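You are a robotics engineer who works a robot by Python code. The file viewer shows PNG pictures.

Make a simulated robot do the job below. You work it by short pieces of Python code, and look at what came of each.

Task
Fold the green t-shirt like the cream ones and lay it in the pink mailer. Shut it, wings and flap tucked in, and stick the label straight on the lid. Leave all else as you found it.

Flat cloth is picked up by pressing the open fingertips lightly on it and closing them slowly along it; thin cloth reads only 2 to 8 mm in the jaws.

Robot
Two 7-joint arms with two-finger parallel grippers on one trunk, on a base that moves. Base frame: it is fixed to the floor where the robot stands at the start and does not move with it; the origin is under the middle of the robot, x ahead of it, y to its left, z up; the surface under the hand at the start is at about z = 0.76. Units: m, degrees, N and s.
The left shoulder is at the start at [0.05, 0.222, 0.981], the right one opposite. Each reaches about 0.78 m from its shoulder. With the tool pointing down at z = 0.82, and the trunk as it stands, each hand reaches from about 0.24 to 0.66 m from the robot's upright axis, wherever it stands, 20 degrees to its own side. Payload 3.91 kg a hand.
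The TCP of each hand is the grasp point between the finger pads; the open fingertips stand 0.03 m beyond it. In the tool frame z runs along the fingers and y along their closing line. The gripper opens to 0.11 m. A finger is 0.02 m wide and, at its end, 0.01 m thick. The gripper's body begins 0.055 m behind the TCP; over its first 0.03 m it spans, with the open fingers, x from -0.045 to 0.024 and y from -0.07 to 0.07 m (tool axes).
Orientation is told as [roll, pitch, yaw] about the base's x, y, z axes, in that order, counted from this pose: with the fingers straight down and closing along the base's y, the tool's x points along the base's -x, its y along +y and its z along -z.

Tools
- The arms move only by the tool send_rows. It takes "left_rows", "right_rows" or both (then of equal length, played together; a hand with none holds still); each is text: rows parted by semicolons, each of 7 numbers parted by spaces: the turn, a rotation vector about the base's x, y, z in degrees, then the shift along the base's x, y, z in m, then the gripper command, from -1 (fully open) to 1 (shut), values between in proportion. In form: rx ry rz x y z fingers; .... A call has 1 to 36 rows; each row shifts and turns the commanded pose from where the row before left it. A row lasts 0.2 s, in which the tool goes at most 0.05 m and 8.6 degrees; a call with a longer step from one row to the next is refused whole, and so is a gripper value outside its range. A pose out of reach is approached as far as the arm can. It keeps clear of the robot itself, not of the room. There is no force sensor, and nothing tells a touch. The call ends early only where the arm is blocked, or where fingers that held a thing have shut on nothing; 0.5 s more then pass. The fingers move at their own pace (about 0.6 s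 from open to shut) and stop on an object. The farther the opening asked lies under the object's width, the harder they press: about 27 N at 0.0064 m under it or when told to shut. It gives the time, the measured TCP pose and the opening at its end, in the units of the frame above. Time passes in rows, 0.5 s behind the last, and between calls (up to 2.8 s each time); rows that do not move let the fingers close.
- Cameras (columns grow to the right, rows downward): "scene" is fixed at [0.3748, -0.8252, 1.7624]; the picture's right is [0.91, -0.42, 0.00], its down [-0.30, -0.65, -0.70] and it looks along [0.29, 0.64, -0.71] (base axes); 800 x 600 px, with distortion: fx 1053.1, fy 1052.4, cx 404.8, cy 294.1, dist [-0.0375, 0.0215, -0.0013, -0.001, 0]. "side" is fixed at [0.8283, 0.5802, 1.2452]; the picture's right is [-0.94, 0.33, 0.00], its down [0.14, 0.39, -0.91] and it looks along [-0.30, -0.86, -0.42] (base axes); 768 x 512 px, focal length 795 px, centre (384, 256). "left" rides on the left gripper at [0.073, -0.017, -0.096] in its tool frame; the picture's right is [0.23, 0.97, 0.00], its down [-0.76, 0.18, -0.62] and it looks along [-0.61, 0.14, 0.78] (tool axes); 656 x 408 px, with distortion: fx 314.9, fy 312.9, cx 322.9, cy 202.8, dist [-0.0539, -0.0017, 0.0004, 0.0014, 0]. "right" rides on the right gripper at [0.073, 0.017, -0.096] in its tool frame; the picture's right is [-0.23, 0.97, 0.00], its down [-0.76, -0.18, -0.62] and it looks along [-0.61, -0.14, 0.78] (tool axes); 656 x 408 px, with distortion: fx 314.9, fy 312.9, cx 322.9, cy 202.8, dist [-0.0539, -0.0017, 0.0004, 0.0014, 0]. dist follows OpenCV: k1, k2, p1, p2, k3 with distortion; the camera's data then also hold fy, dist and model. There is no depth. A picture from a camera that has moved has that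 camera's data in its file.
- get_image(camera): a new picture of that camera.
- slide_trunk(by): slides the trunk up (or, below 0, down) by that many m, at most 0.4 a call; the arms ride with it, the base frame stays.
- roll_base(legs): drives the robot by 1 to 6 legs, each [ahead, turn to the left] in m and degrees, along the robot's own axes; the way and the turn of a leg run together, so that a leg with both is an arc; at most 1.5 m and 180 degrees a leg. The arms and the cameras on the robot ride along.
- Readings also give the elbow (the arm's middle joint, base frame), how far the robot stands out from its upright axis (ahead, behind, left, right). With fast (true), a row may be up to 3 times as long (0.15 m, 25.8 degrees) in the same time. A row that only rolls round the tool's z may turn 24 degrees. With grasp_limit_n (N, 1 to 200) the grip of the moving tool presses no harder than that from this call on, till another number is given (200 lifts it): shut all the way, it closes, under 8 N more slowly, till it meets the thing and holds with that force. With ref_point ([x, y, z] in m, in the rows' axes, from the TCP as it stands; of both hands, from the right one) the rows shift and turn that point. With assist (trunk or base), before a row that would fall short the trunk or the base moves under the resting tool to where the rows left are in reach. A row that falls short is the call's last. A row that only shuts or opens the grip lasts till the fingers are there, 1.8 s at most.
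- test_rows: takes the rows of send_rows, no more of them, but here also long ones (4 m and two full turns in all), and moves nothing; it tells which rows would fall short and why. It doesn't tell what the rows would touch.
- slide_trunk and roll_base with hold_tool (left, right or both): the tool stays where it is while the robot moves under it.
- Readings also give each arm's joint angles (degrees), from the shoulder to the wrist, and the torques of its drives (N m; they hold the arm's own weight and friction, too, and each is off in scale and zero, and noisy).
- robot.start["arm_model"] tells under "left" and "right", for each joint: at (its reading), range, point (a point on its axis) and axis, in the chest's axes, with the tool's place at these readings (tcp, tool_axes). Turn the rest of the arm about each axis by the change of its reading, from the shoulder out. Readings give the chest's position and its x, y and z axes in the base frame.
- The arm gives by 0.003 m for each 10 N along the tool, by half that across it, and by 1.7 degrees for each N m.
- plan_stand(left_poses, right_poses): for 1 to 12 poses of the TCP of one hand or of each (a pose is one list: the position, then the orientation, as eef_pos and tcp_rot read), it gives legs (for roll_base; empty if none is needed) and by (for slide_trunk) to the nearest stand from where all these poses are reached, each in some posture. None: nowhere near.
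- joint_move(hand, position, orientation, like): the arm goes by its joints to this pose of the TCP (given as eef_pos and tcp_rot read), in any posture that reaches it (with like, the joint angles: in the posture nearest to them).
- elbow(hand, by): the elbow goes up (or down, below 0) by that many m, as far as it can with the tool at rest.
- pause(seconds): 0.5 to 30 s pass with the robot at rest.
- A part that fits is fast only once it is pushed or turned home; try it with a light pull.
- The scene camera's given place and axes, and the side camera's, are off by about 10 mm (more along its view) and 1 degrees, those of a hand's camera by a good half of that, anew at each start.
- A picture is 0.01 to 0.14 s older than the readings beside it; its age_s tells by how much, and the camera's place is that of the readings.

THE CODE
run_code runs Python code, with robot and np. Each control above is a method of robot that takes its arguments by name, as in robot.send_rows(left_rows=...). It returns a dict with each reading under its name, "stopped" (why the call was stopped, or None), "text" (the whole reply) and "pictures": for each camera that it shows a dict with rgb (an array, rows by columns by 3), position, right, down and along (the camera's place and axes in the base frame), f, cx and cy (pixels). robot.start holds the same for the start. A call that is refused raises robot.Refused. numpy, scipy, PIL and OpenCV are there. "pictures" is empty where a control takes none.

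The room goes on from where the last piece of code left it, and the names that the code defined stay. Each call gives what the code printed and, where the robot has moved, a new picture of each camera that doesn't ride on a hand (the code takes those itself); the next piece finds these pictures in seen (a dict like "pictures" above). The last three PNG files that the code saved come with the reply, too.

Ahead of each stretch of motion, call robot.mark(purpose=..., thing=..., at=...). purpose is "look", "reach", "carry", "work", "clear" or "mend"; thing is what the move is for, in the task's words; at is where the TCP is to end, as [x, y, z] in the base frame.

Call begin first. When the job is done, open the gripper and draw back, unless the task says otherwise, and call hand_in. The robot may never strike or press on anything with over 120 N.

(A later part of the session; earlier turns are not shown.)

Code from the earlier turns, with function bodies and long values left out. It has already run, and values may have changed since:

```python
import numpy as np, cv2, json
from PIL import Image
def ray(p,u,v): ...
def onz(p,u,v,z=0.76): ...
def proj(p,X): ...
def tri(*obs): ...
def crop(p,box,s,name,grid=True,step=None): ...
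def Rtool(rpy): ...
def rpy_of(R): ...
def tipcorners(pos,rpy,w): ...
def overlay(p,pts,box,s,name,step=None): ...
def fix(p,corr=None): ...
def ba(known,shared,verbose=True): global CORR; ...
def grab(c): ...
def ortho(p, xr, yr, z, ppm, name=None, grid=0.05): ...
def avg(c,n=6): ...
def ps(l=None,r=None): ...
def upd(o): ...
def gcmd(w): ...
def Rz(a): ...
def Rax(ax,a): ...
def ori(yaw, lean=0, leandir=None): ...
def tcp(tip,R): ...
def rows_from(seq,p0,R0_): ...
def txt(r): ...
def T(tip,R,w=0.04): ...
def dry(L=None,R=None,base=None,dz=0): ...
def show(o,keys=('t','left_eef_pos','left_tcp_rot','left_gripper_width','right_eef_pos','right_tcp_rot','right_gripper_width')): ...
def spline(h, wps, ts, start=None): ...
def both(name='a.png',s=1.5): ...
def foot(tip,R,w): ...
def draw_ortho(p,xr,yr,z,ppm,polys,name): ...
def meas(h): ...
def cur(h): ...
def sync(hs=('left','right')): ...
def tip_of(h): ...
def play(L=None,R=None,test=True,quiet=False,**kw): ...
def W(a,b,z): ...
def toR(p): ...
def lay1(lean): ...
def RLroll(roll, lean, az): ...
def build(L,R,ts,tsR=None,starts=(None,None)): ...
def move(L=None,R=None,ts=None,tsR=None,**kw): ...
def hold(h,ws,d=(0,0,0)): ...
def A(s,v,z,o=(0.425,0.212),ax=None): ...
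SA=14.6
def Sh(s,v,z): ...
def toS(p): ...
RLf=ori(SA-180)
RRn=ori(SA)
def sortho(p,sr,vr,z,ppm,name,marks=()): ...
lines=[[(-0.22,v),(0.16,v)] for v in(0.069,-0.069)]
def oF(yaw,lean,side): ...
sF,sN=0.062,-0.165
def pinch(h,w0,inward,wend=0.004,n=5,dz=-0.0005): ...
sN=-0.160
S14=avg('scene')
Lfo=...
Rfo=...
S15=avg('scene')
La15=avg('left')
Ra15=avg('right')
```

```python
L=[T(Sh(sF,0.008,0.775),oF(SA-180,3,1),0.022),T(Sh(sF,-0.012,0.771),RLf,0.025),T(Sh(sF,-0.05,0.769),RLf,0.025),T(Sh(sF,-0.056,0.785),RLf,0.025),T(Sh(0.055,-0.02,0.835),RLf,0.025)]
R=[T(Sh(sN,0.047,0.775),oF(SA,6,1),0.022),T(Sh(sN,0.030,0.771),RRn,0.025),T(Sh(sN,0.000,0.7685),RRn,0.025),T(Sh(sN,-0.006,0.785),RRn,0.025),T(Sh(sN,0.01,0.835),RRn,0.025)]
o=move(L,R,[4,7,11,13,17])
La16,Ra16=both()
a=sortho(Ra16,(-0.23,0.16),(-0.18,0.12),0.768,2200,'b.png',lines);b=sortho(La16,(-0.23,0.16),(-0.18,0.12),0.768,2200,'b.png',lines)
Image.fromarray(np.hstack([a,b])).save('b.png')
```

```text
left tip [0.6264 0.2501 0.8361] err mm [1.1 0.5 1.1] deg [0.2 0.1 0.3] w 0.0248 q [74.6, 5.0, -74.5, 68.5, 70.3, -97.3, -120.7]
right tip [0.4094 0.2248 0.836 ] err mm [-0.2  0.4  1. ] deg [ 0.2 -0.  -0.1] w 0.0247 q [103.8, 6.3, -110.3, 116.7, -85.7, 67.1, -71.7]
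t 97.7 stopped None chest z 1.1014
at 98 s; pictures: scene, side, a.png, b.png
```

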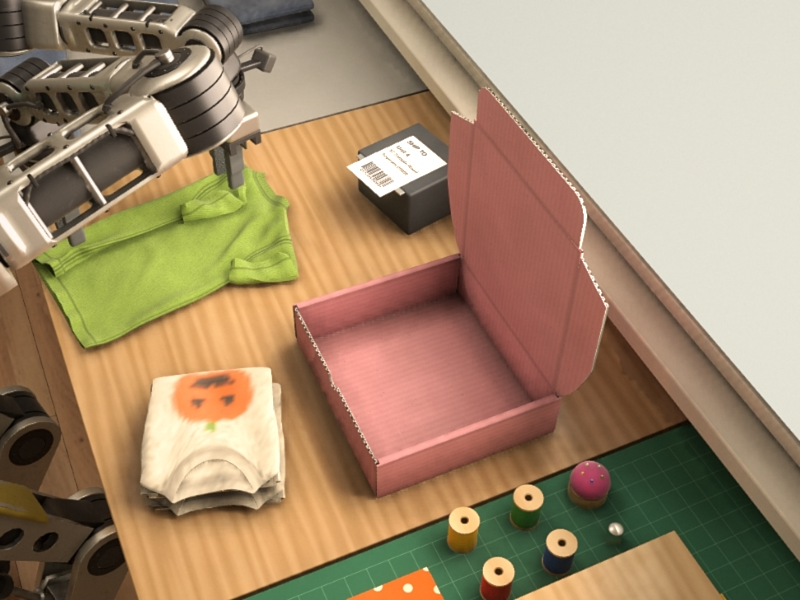

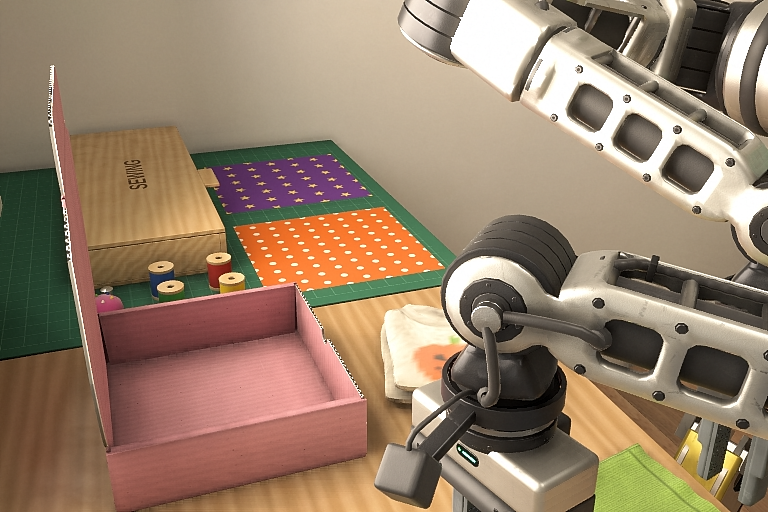

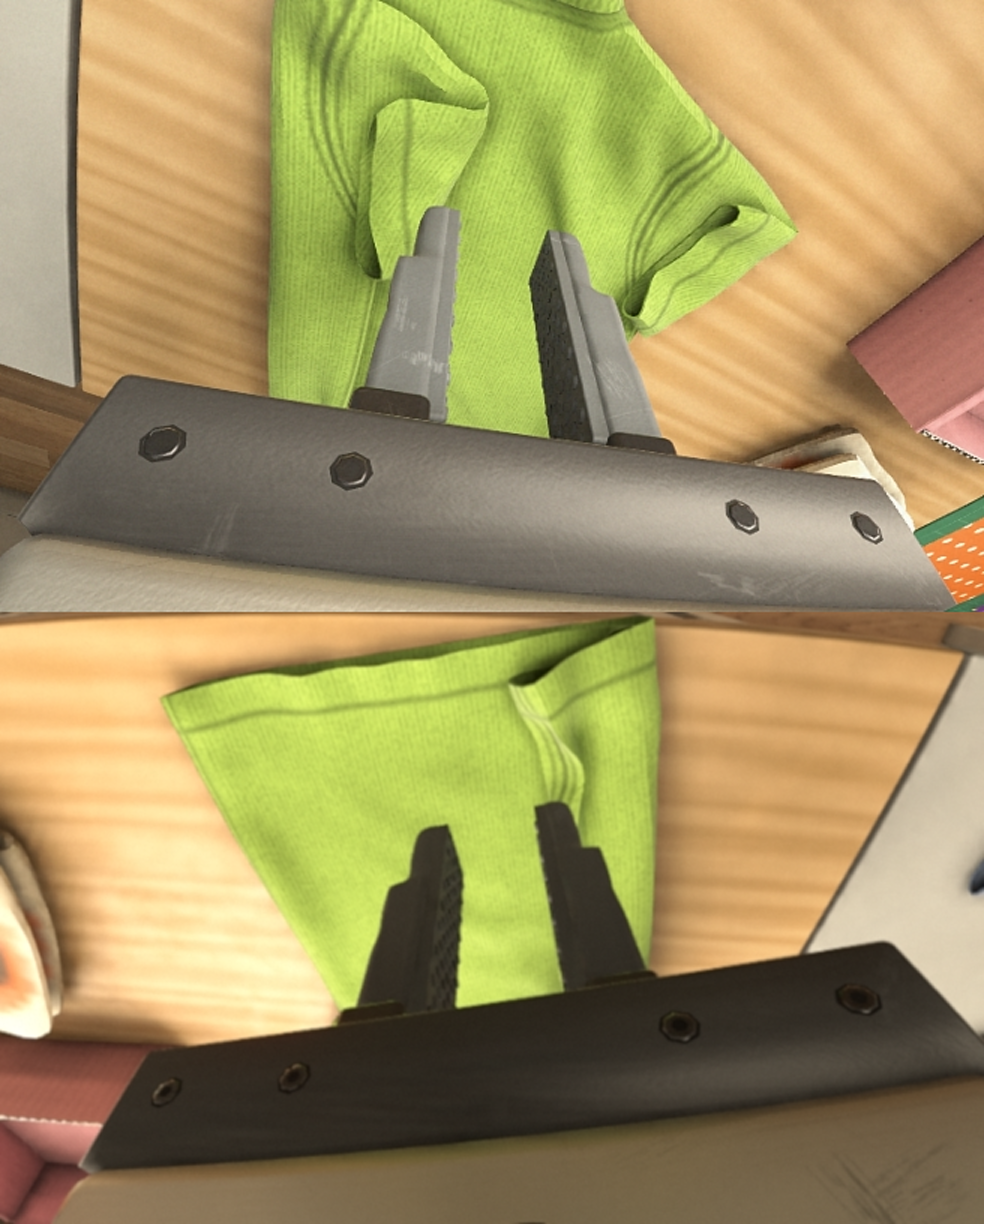

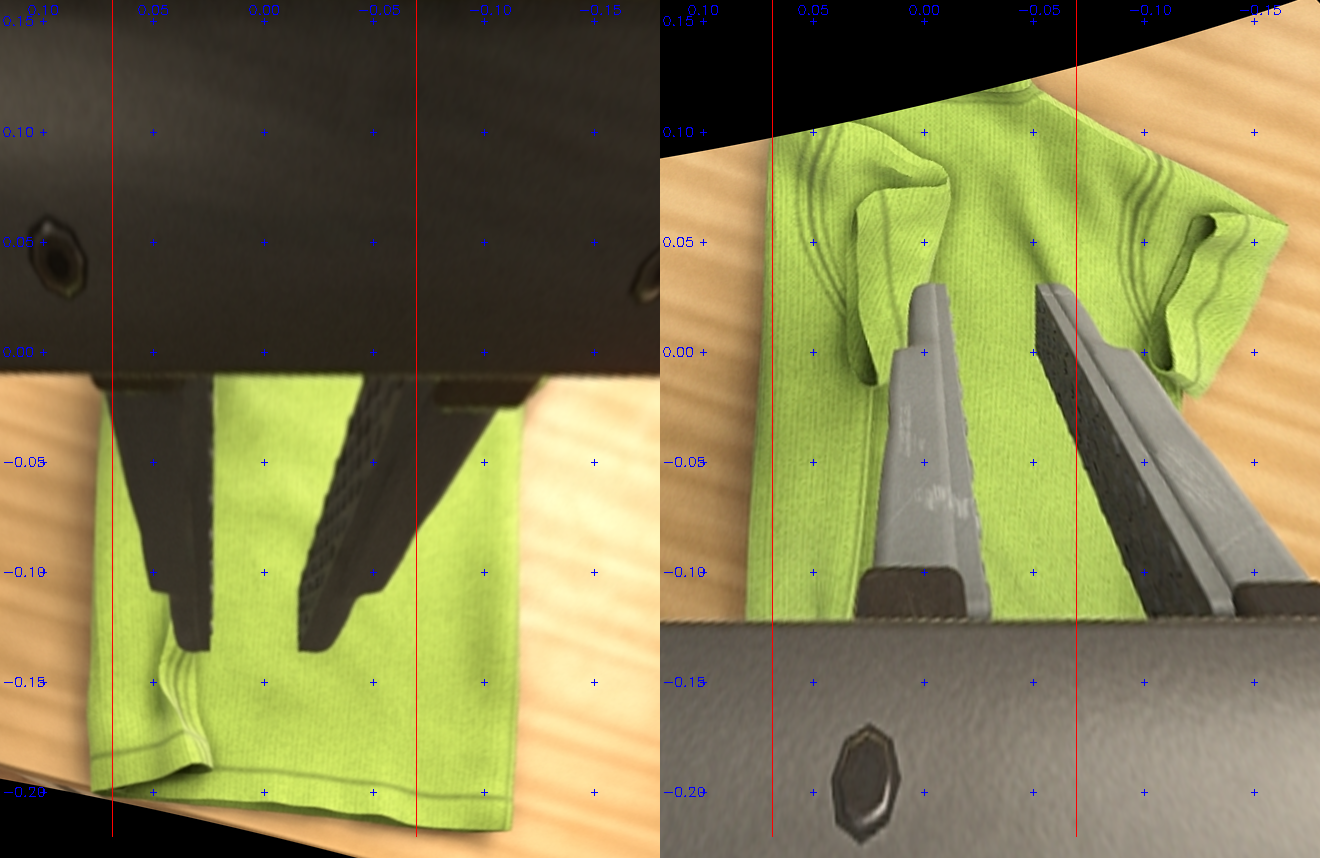

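```python
RS=ori(SA-25)
L=[T(Sh(0.04,0.045,0.795),RLf,0.006),T(Sh(0.036,0.050,0.7705),RLf,0.006),T(Sh(0.033,0.0,0.7685),RLf,0.006),T(Sh(0.028,-0.052,0.767),RLf,0.006),T(Sh(0.022,-0.052,0.785),RLf,0.01),T(Sh(0.0,0.0,0.83),ori(SA-160),0.03)]
R=[T(Sh(-0.16,-0.04,0.84),ori(SA-4),0.022),T(Sh(-0.155,-0.08,0.845),ori(SA-8),0.02),T(Sh(-0.14,-0.14,0.85),ori(SA-15),0.016),T(Sh(-0.11,-0.19,0.85),ori(SA-21),0.012),T(Sh(-0.09,-0.205,0.85),ori(SA-23),0.012),T(Sh(-0.04,-0.21,0.845),RS,0.012)]
robot.mark(purpose='work',thing='green t-shirt (smooth left sleeve)',at=L[3][0].tolist())
o=move(L,R,[4,7,12,17,19,23])
La17,Ra17=both()
a=sortho(Ra17,(-0.23,0.16),(-0.22,0.12),0.768,2000,'b.png',lines);b=sortho(La17,(-0.23,0.16),(-0.22,0.12),0.768,2000,'b.png',lines)
Image.fromarray(np.hstack([a,b])).save('b.png')
```

```text
left tip [0.5679 0.2557 0.8313] err mm [0.9 0.5 1.3] deg [0.4 0.1 0.2] w 0.0296 q [69.1, 12.8, -72.2, 87.9, 68.6, -101.8, -91.3]
right tip [0.5817 0.0417 0.8451] err mm [ 0.6 -0.1  0.1] deg [0.3 0.3 0.2] w 0.0126 q [109.7, 47.3, -121.3, 114.3, -84.0, 69.5, -91.9]
t 102.9 stopped None chest z 1.1009
at 103 s; pictures: scene, side, a.png, b.png
```

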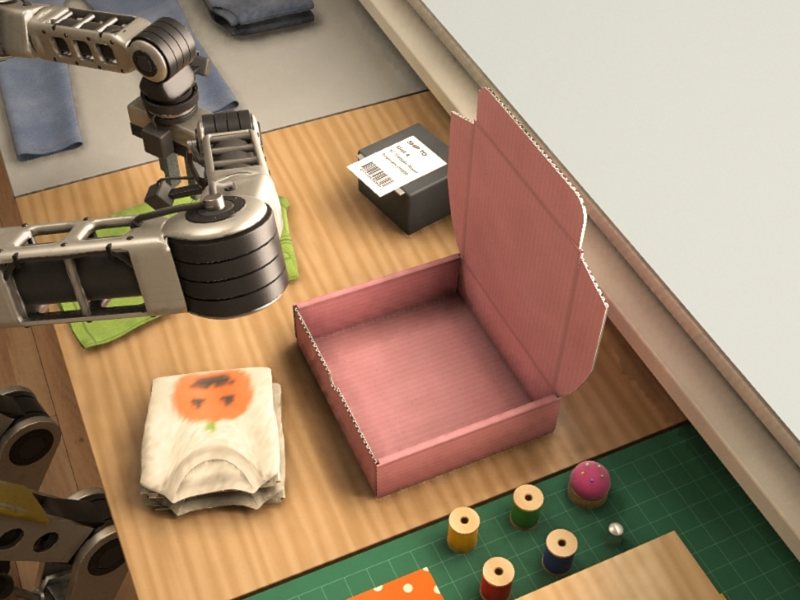

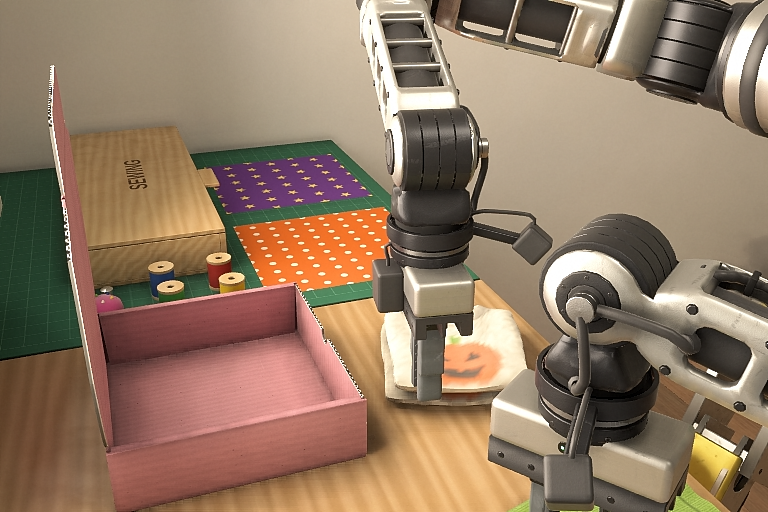

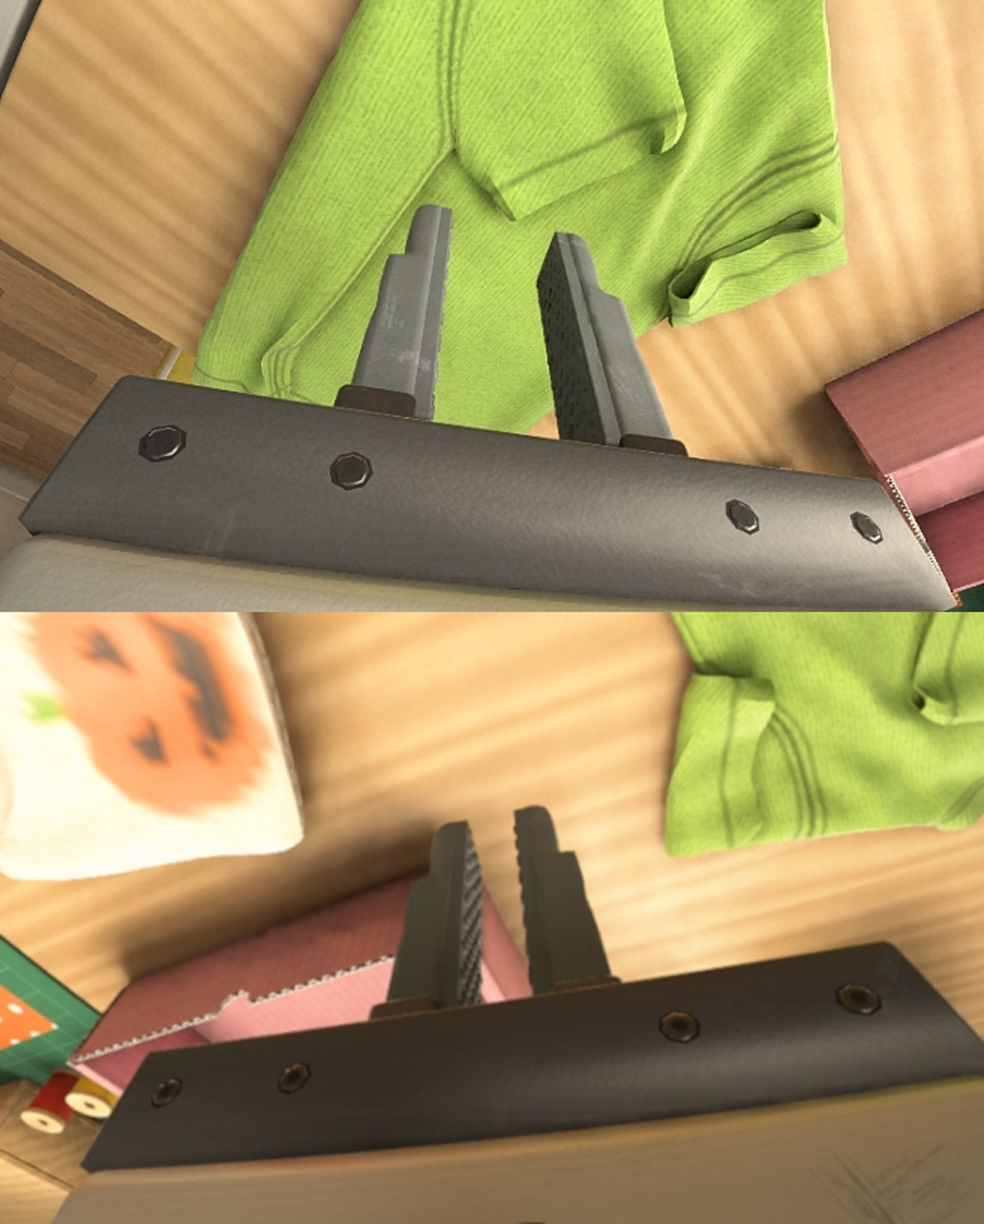

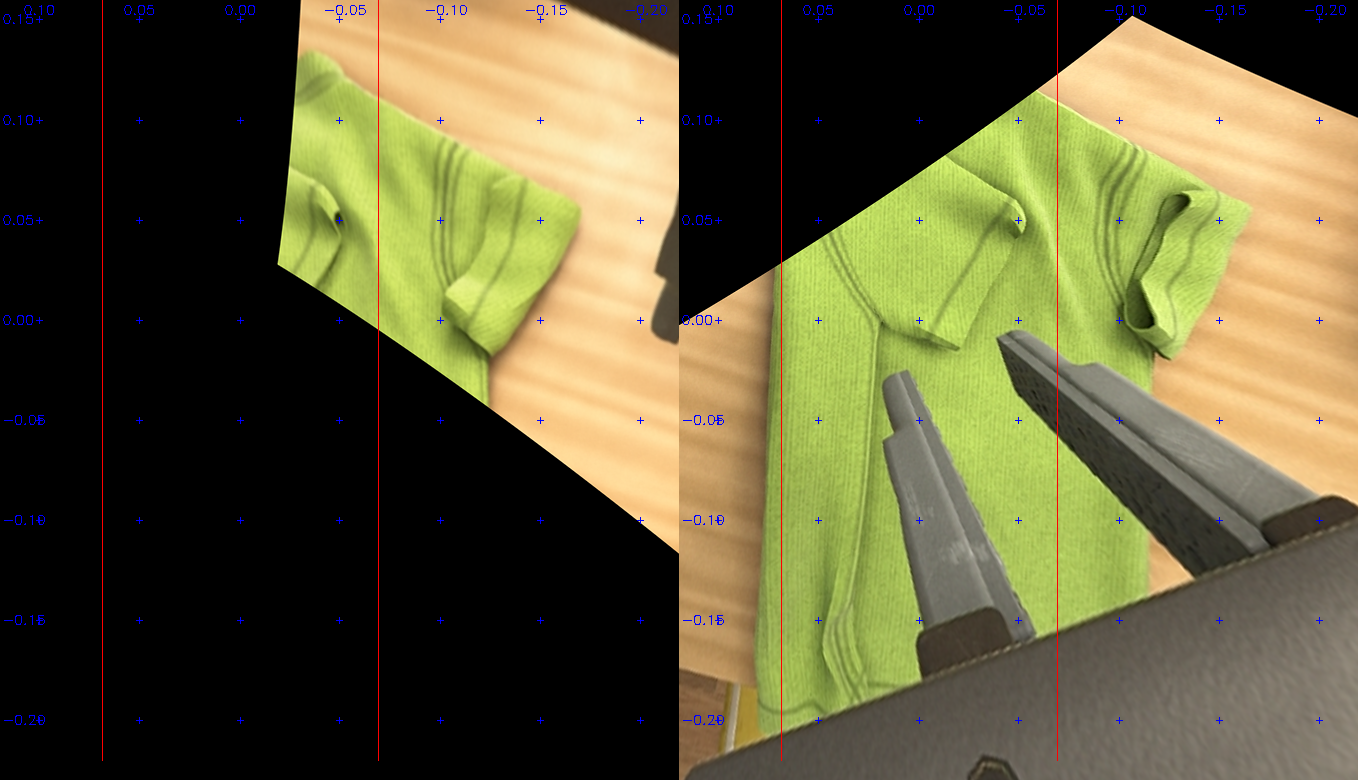

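```python
sN=-0.175
L=[T(Sh(-0.10,0.01,0.83),ori(SA-105),0.03),T(Sh(-0.165,-0.05,0.815),ori(SA-40),0.03),T(Sh(sN,-0.097,0.785),RRn,0.03),T(Sh(sN,-0.097,0.7595),RRn,0.03),T(Sh(sN,-0.097,0.7588),RRn,0.03)]
R=[T(Sh(0.02,-0.16,0.83),RS,0.006),T(Sh(0.046,-0.094,0.795),RS,0.006),T(Sh(0.044,-0.094,0.766),RS,0.006),T(Sh(0.02,-0.142,0.7645),RS,0.006),T(Sh(-0.008,-0.197,0.764),RS,0.006),T(Sh(-0.006,-0.20,0.785),RS,0.012),T(Sh(0.02,-0.175,0.82),ori(SA-15),0.03)]
robot.mark(purpose='work',thing='green t-shirt (smooth right sleeve)',at=R[4][0].tolist())
o=move(L,R,[7,15,21,24,25],[8,14,18,24,29,31,34])
La18,Ra18=both()
sortho(Ra18,(-0.06,0.14),(-0.24,-0.03),0.765,4000,'b.png',lines);
```

```text
left tip [0.421  0.1482 0.8101] err mm [0.8 0.4 1.1] deg [-0.1  0.3  0.5] w 0.0296 q [67.3, 5.2, -86.1, 111.9, 69.9, -99.6, 78.0]
right tip [0.6339 0.1757 0.7701] err mm [0.  0.3 0.4] deg [0.2 0.3 0.1] w 0.0075 q [93.6, 18.6, -117.4, 81.2, -81.6, 64.6, -94.2]
t 107.1 stopped None chest z 1.1016
left tip [0.4228 0.1171 0.7621] err mm [0.6 0.1 3.3] deg [-0.1 -0.1 -0. ] w 0.0298 q [60.7, 0.0, -89.7, 104.1, 61.5, -97.0, 101.1]
right tip [0.6304 0.0908 0.8211] err mm [0.  0.  1.1] deg [0.2 0.1 0.1] w 0.0299 q [103.3, 35.1, -119.7, 97.2, -81.0, 67.0, -106.6]
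t 111.3 stopped None chest z 1.1015
at 111 s; pictures: scene, side, a.png, b.png
```

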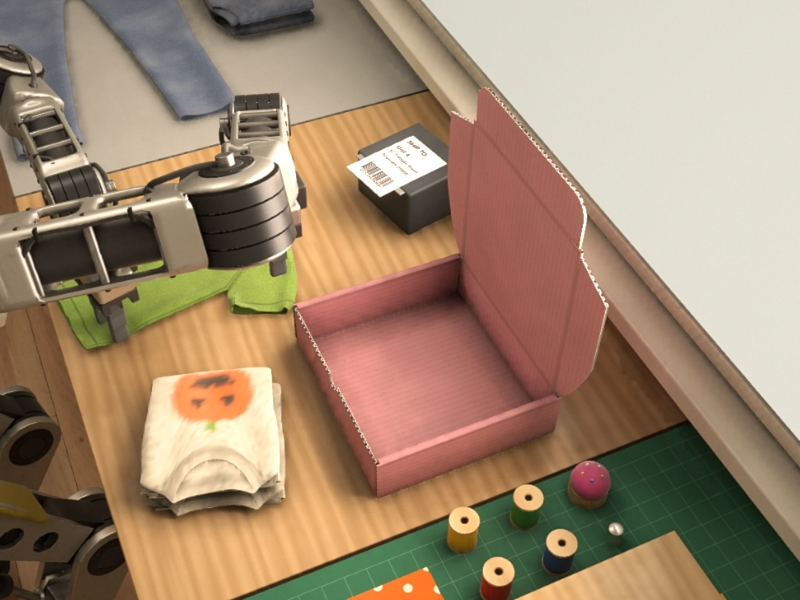

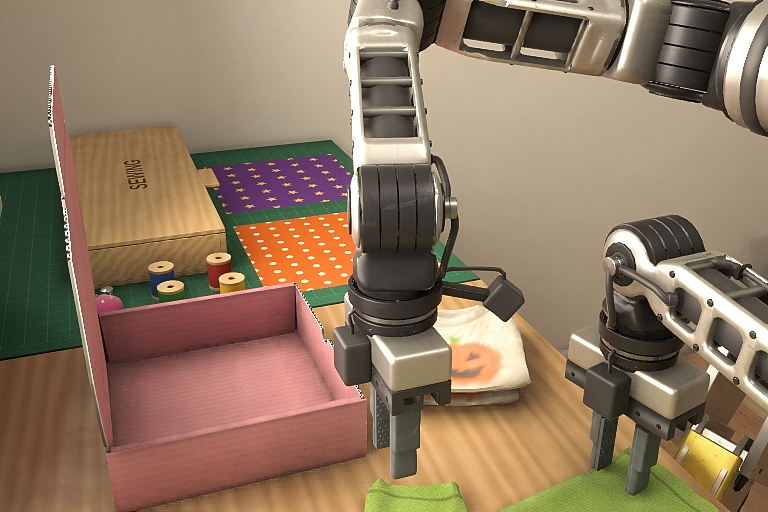

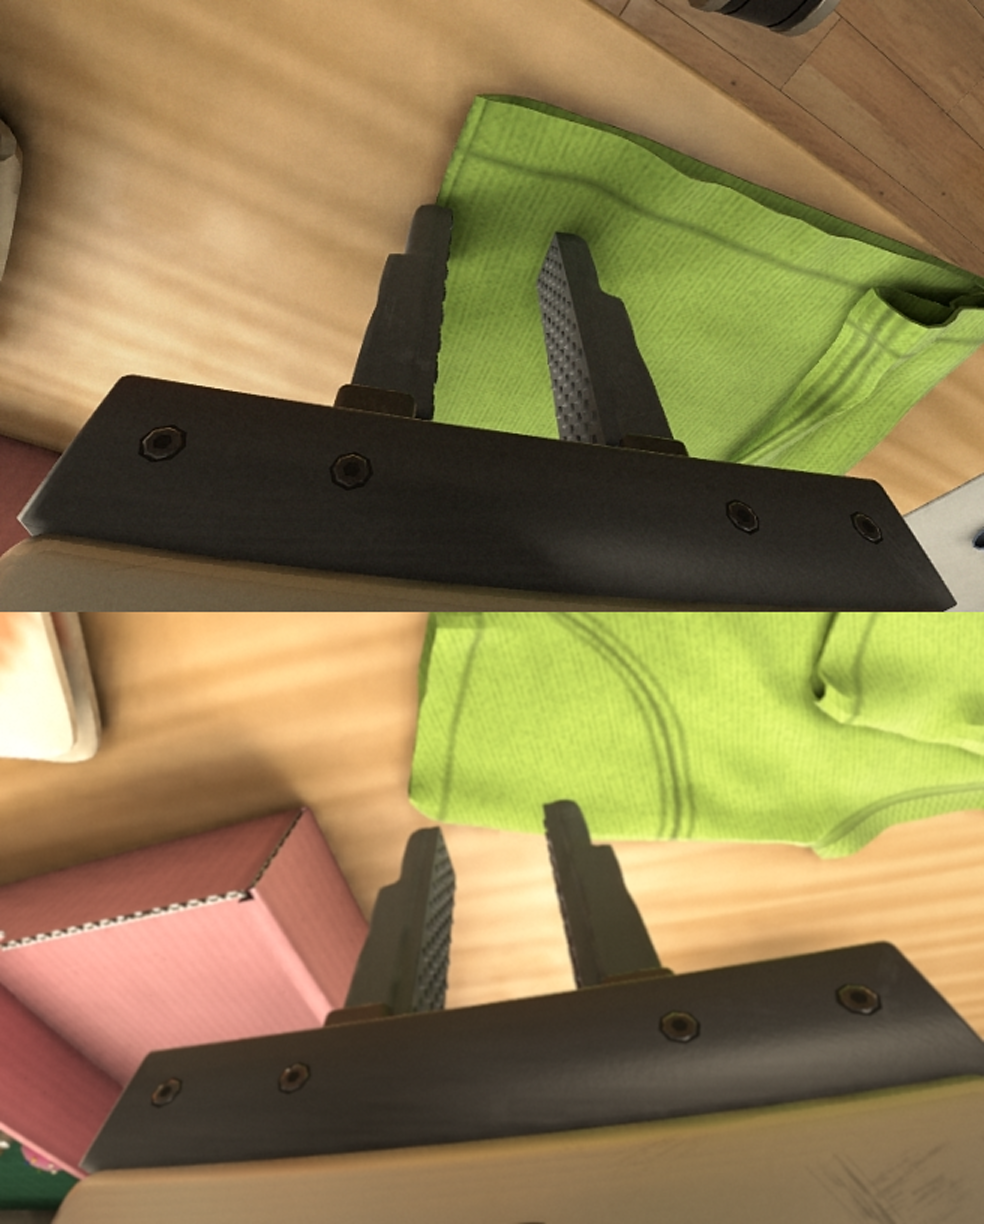

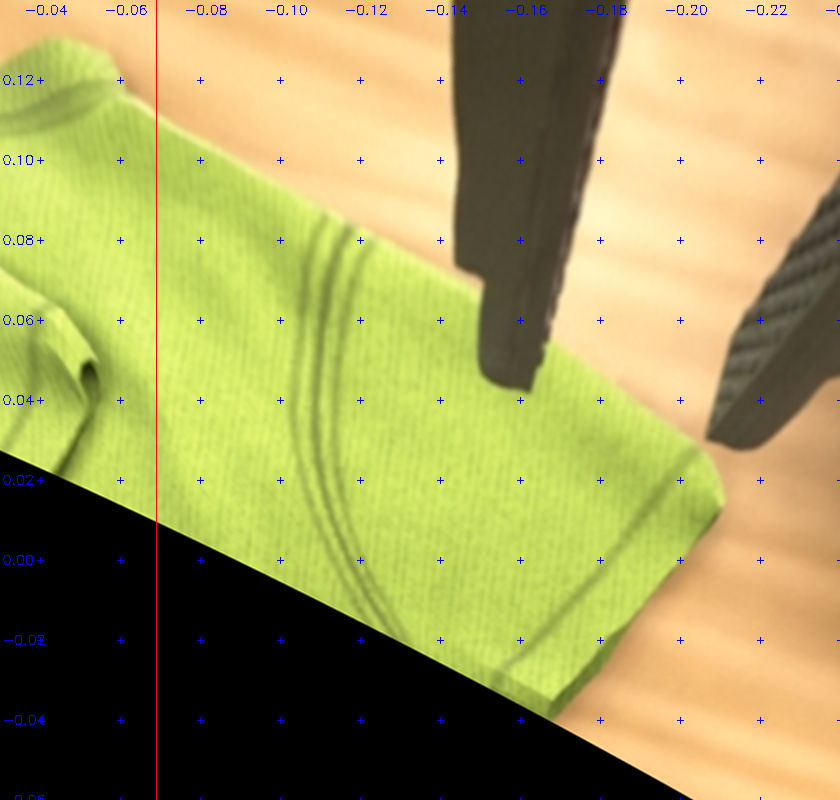

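```python
sF=0.016
robot.mark(purpose='reach',thing='green t-shirt right side',at=tcp(Sh(sF,-0.184,0.762),RRn).tolist())
o=move(None,[T(Sh(sF,-0.184,0.775),RRn,0.03),T(Sh(sF,-0.184,0.7588),RRn,0.03)],[4,7])
ws=[0.0265,0.023,0.0195,0.016,0.0121,0]
o=play(hold('left',ws),hold('right',ws),test=False)
La19,Ra19=both();S19=avg('scene')
a=sortho(La19,(-0.24,0.16),(-0.22,0.12),0.767,2000,'b.png',lines);b=sortho(S19,(-0.24,0.16),(-0.22,0.12),0.767,2000,'b.png',lines)
Image.fromarray(np.hstack([a,b])).save('b.png');sortho(Ra19,(-0.06,0.14),(-0.24,0.03),0.765,3000,'c.png',lines);
```

```text
right tip [0.6288 0.0809 0.7623] err mm [ 0.  -0.2  3.5] deg [ 0.2  0.1 -0.1] w 0.0299 q [98.1, 34.3, -123.8, 95.3, -85.0, 60.3, -121.1]
t 113.2 stopped None chest z 1.0976
left tip [0.4226 0.1179 0.7623] err mm [0.4 1.  3.5] deg [-0.2 -0.3  0.2] w 0.0039 q [60.9, 0.2, -89.3, 104.7, 61.7, -97.4, 101.5]
right tip [0.6296 0.0812 0.7624] err mm [0.6 0.1 3.6] deg [ 0.2 -0.1  0. ] w 0.0024 q [98.1, 34.3, -123.8, 95.4, -85.3, 60.1, -121.0]
t 120.4 stopped None chest z 1.0977
at 120 s; pictures: scene, side, a.png, b.png, c.png
```

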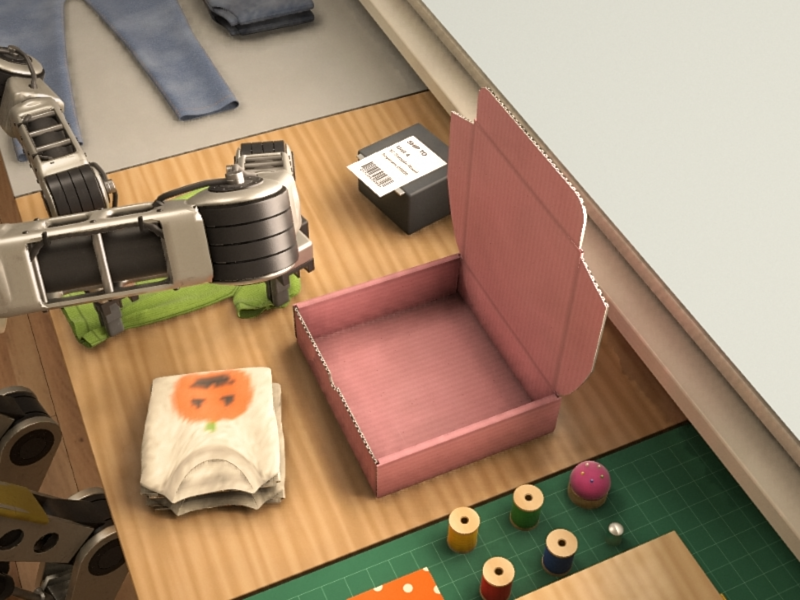

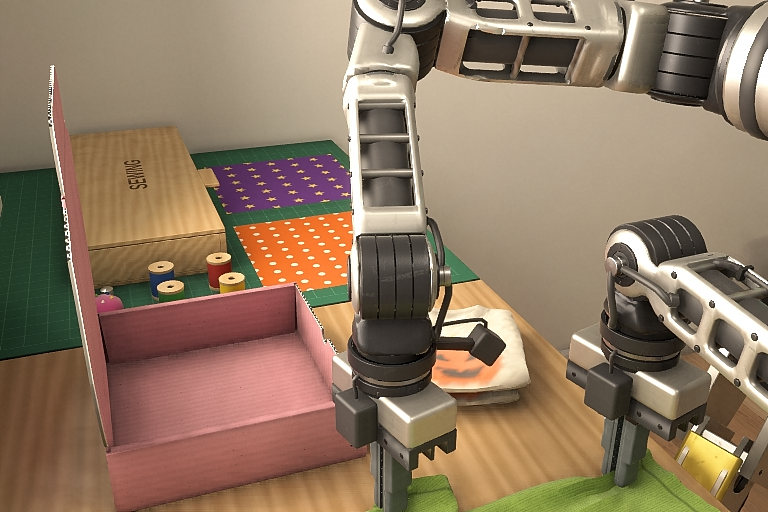

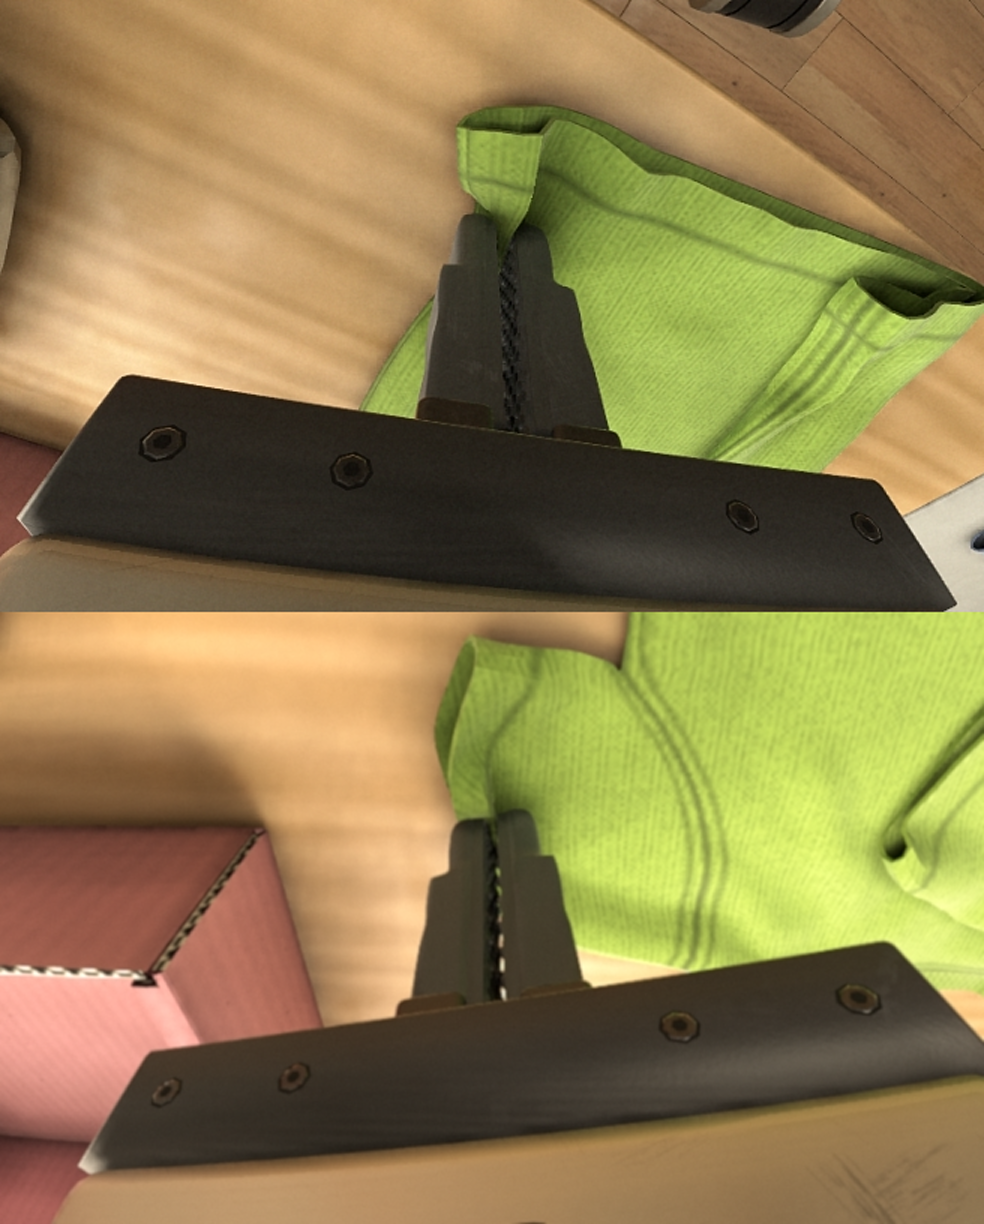

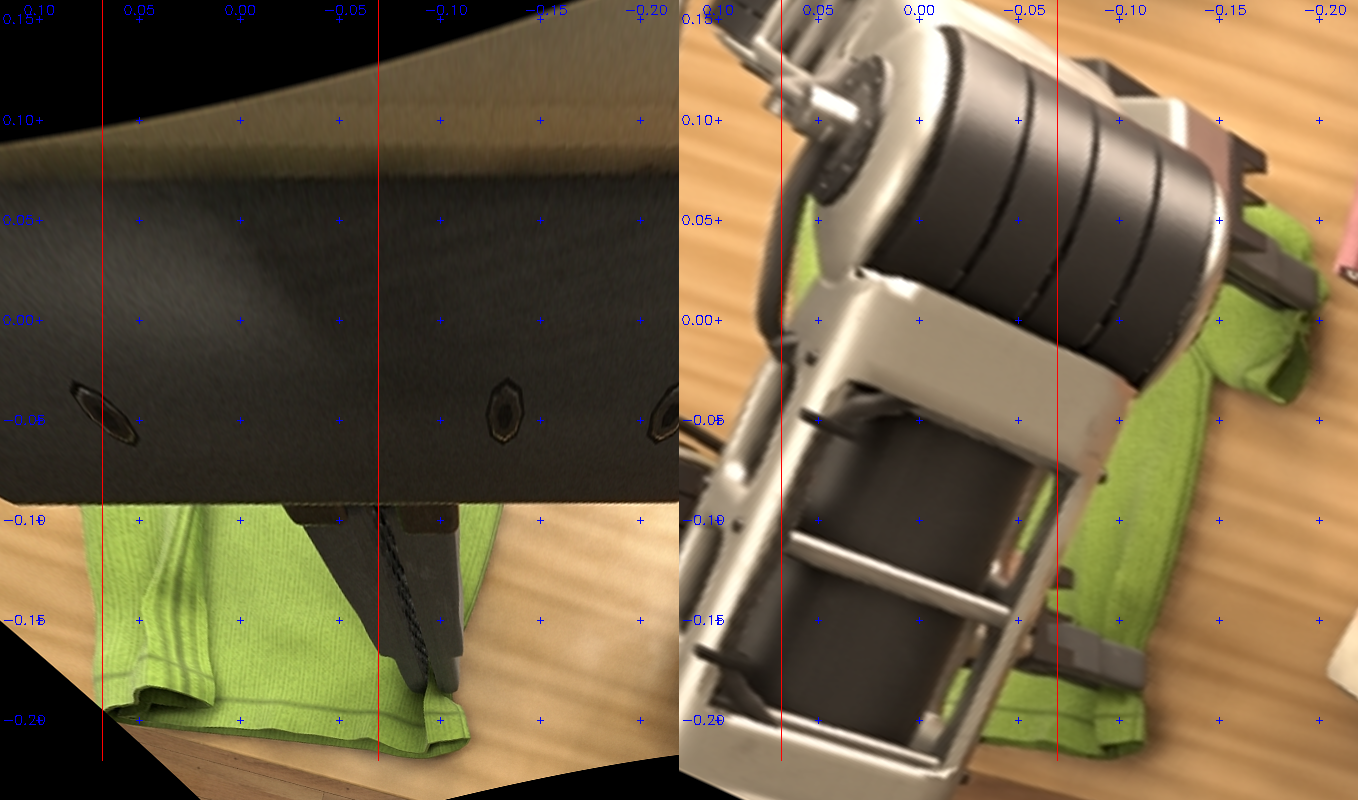

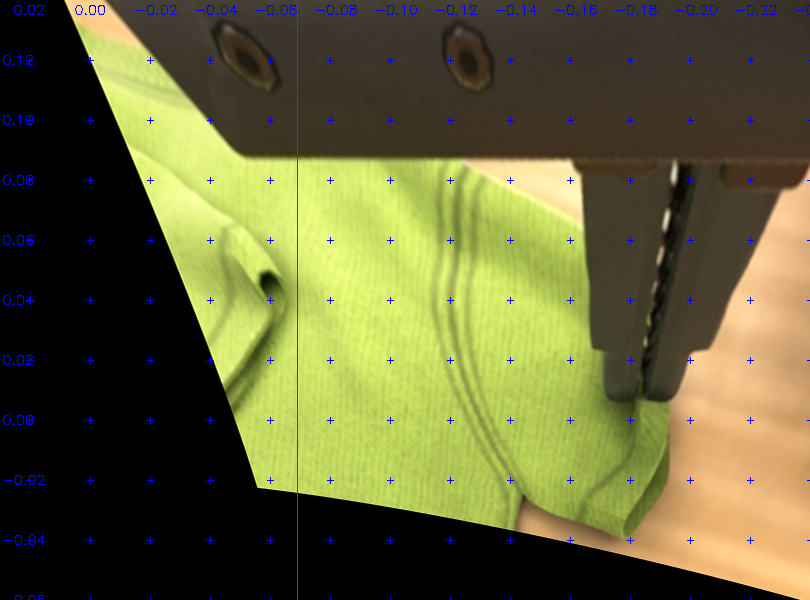

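```python
Rfo=[T(Sh(sF+0.002,-0.160,0.80),oF(SA,2,-1),0),T(Sh(sF+0.007,-0.088,0.842),oF(SA,7,-1),0),T(Sh(sF+0.011,-0.022,0.815),oF(SA,12,-1),0),T(Sh(sF+0.013,0.007,0.780),oF(SA,15,-1),0)]
Lfo=[T(Sh(sN,-0.093,0.776),oF(SA,4,-1),0),T(Sh(sN+0.001,-0.078,0.786),oF(SA,13,-1),0),T(Sh(sN+0.002,-0.063,0.783),oF(SA,23,-1),0),T(Sh(sN+0.003,-0.053,0.774),oF(SA,30,-1),0)]
robot.mark(purpose='work',thing='green t-shirt (fold right side in)',at=Rfo[-1][0].tolist())
o=move(Lfo,Rfo,[3,7,11,15])
La20,Ra20=both();S20=avg('scene')
a=sortho(La20,(-0.24,0.16),(-0.13,0.10),0.768,2000,'b.png',lines);b=sortho(S20,(-0.24,0.16),(-0.13,0.10),0.768,2000,'b.png',lines);c=sortho(Ra20,(-0.24,0.16),(-0.13,0.10),0.768,2000,'b.png',lines)
Image.fromarray(np.hstack([a,b,c])).save('b.png')
```

```text
left tip [0.4139 0.1607 0.7751] err mm [-0.   0.4  1. ] deg [-0.3  0.   0.2] w 0.0037 q [49.9, 31.2, -81.6, 126.5, 55.3, -68.4, 88.9]
right tip [0.5934 0.2688 0.7804] err mm [-0.  -0.5  0.4] deg [ 0.4 -0.2  0.2] w 0.0024 q [92.4, -8.7, -118.7, 60.7, -78.8, 79.7, -112.1]
t 123.9 stopped None chest z 1.1009
at 124 s; pictures: scene, side, a.png, b.png
```

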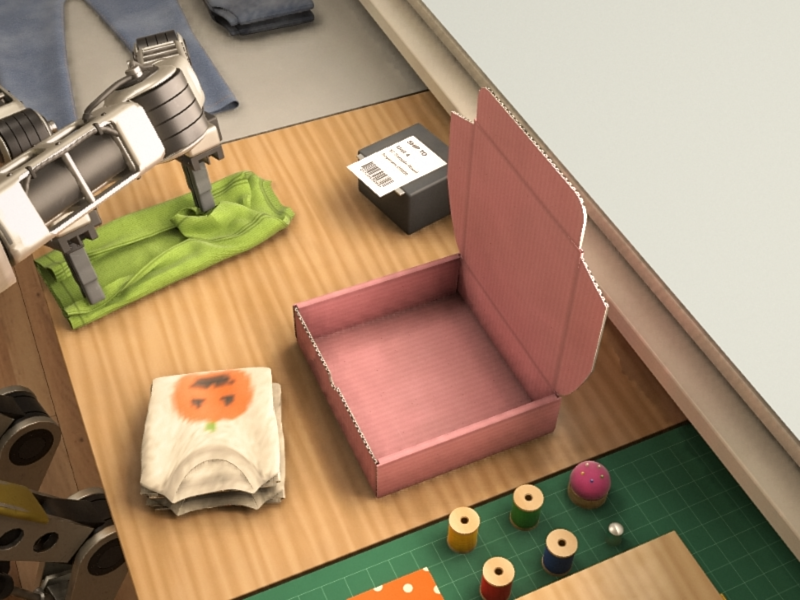

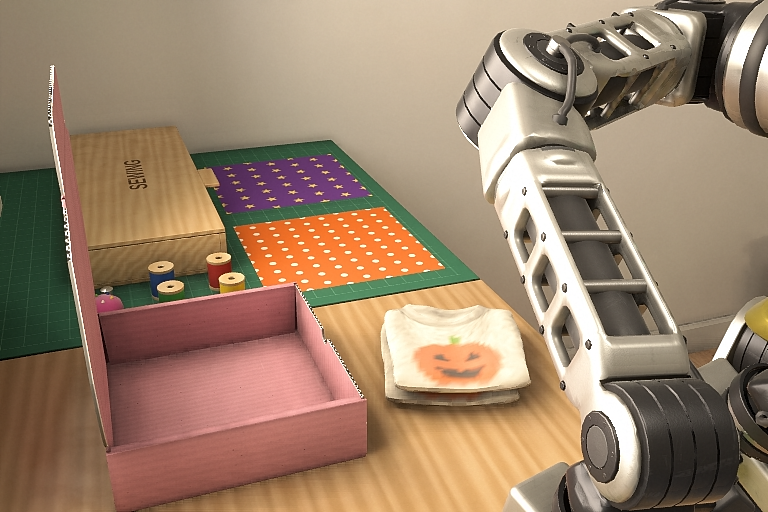

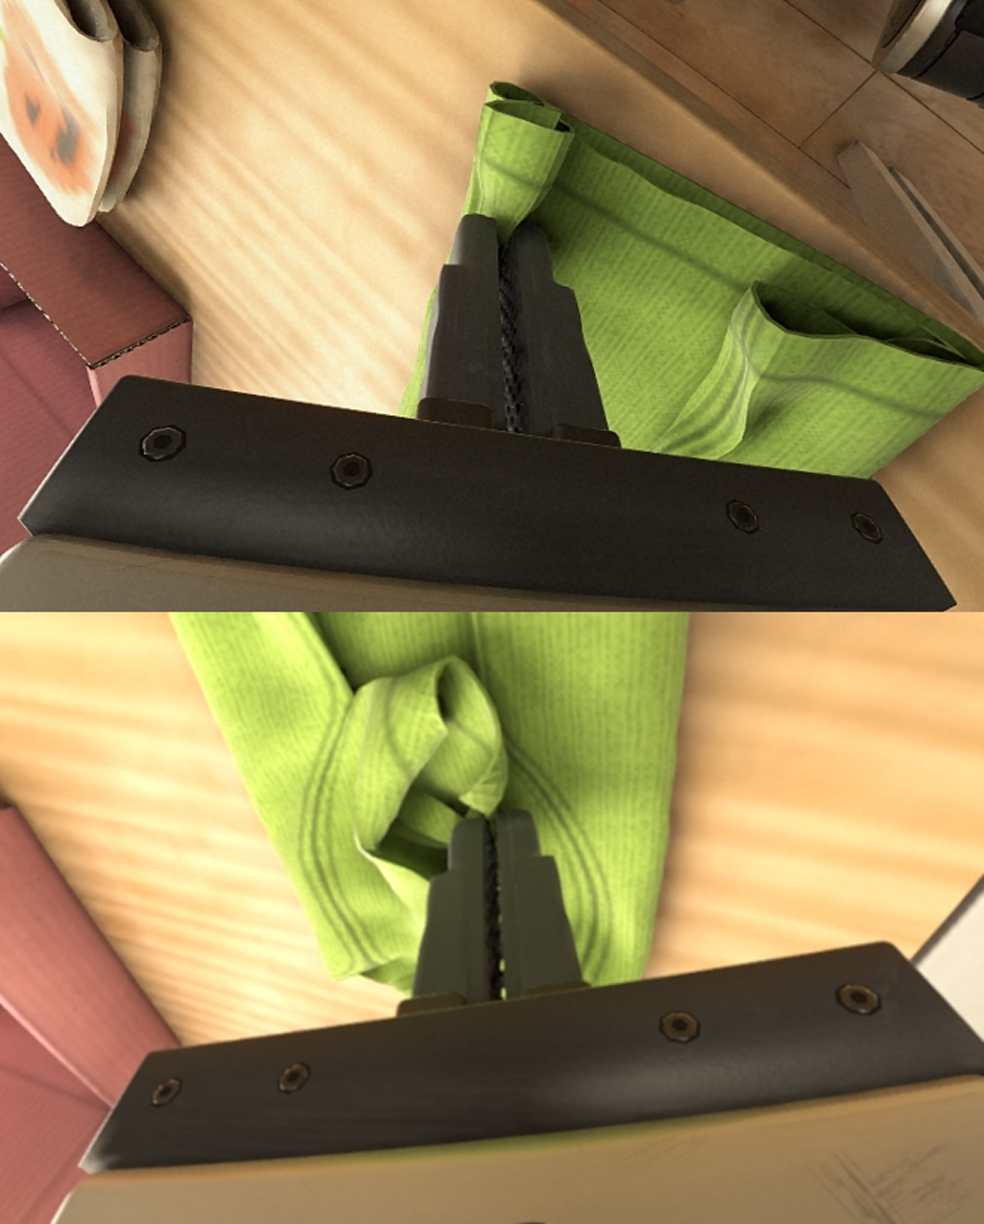

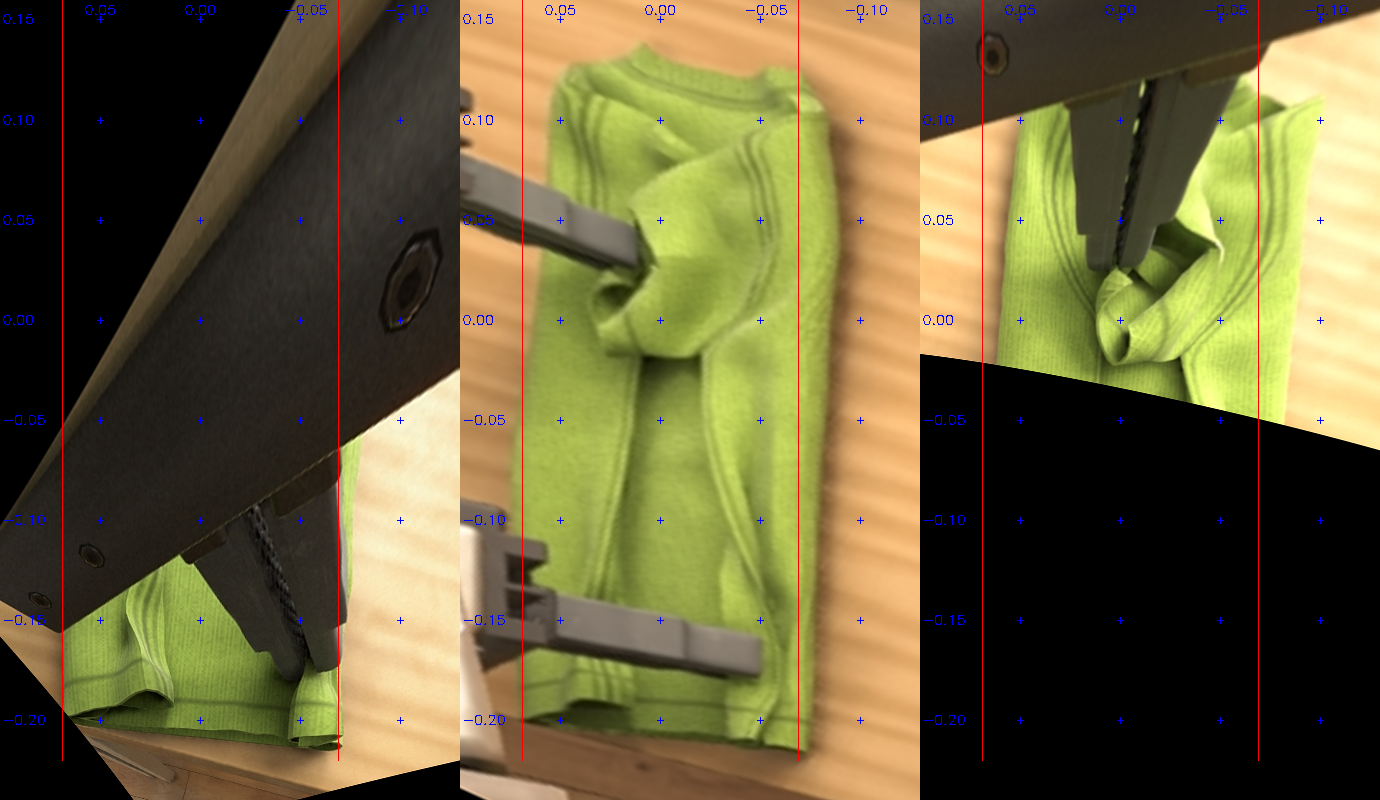

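```python
sn=sN+0.003;sf=sF+0.013
L=[T(Sh(sn,-0.041,0.7745),oF(SA,6,-1),0.022),T(Sh(sn,-0.025,0.7695),RRn,0.025),T(Sh(sn,0.010,0.7675),RRn,0.025),T(Sh(sn,0.016,0.785),RRn,0.025),T(Sh(sn+0.01,0.04,0.84),RRn,0.03)]
R=[T(Sh(sf,0.019,0.779),oF(SA,4,-1),0.022),T(Sh(sf,0.032,0.776),RRn,0.025),T(Sh(sf,0.058,0.774),RRn,0.025),T(Sh(sf,0.060,0.79),RRn,0.025),T(Sh(sf+0.005,-0.01,0.85),RRn,0.025)]
o=move(L,R,[4,7,11,13,18])
La21,Ra21=both();S21=avg('scene')
a=sortho(La21,(-0.24,0.16),(-0.13,0.10),0.768,2000,'b.png',lines);b=sortho(S21,(-0.24,0.16),(-0.13,0.10),0.768,2000,'b.png',lines);c=sortho(Ra21,(-0.24,0.16),(-0.13,0.10),0.768,2000,'b.png',lines)
Image.fromarray(np.hstack([a,b,c])).save('b.png')
```

```text
left tip [0.4005 0.2528 0.8415] err mm [0.4 0.1 1.5] deg [-0.3  0.   0.2] w 0.0284 q [71.0, 26.9, -81.7, 129.0, 76.5, -99.8, 98.8]
right tip [0.6022 0.2544 0.8506] err mm [-0.   0.3  0.6] deg [0.4 0.3 0.2] w 0.0253 q [100.3, 8.0, -111.2, 77.6, -74.8, 73.0, -113.6]
t 128.0 stopped None chest z 1.1021
at 128 s; pictures: scene, side, a.png, b.png
```

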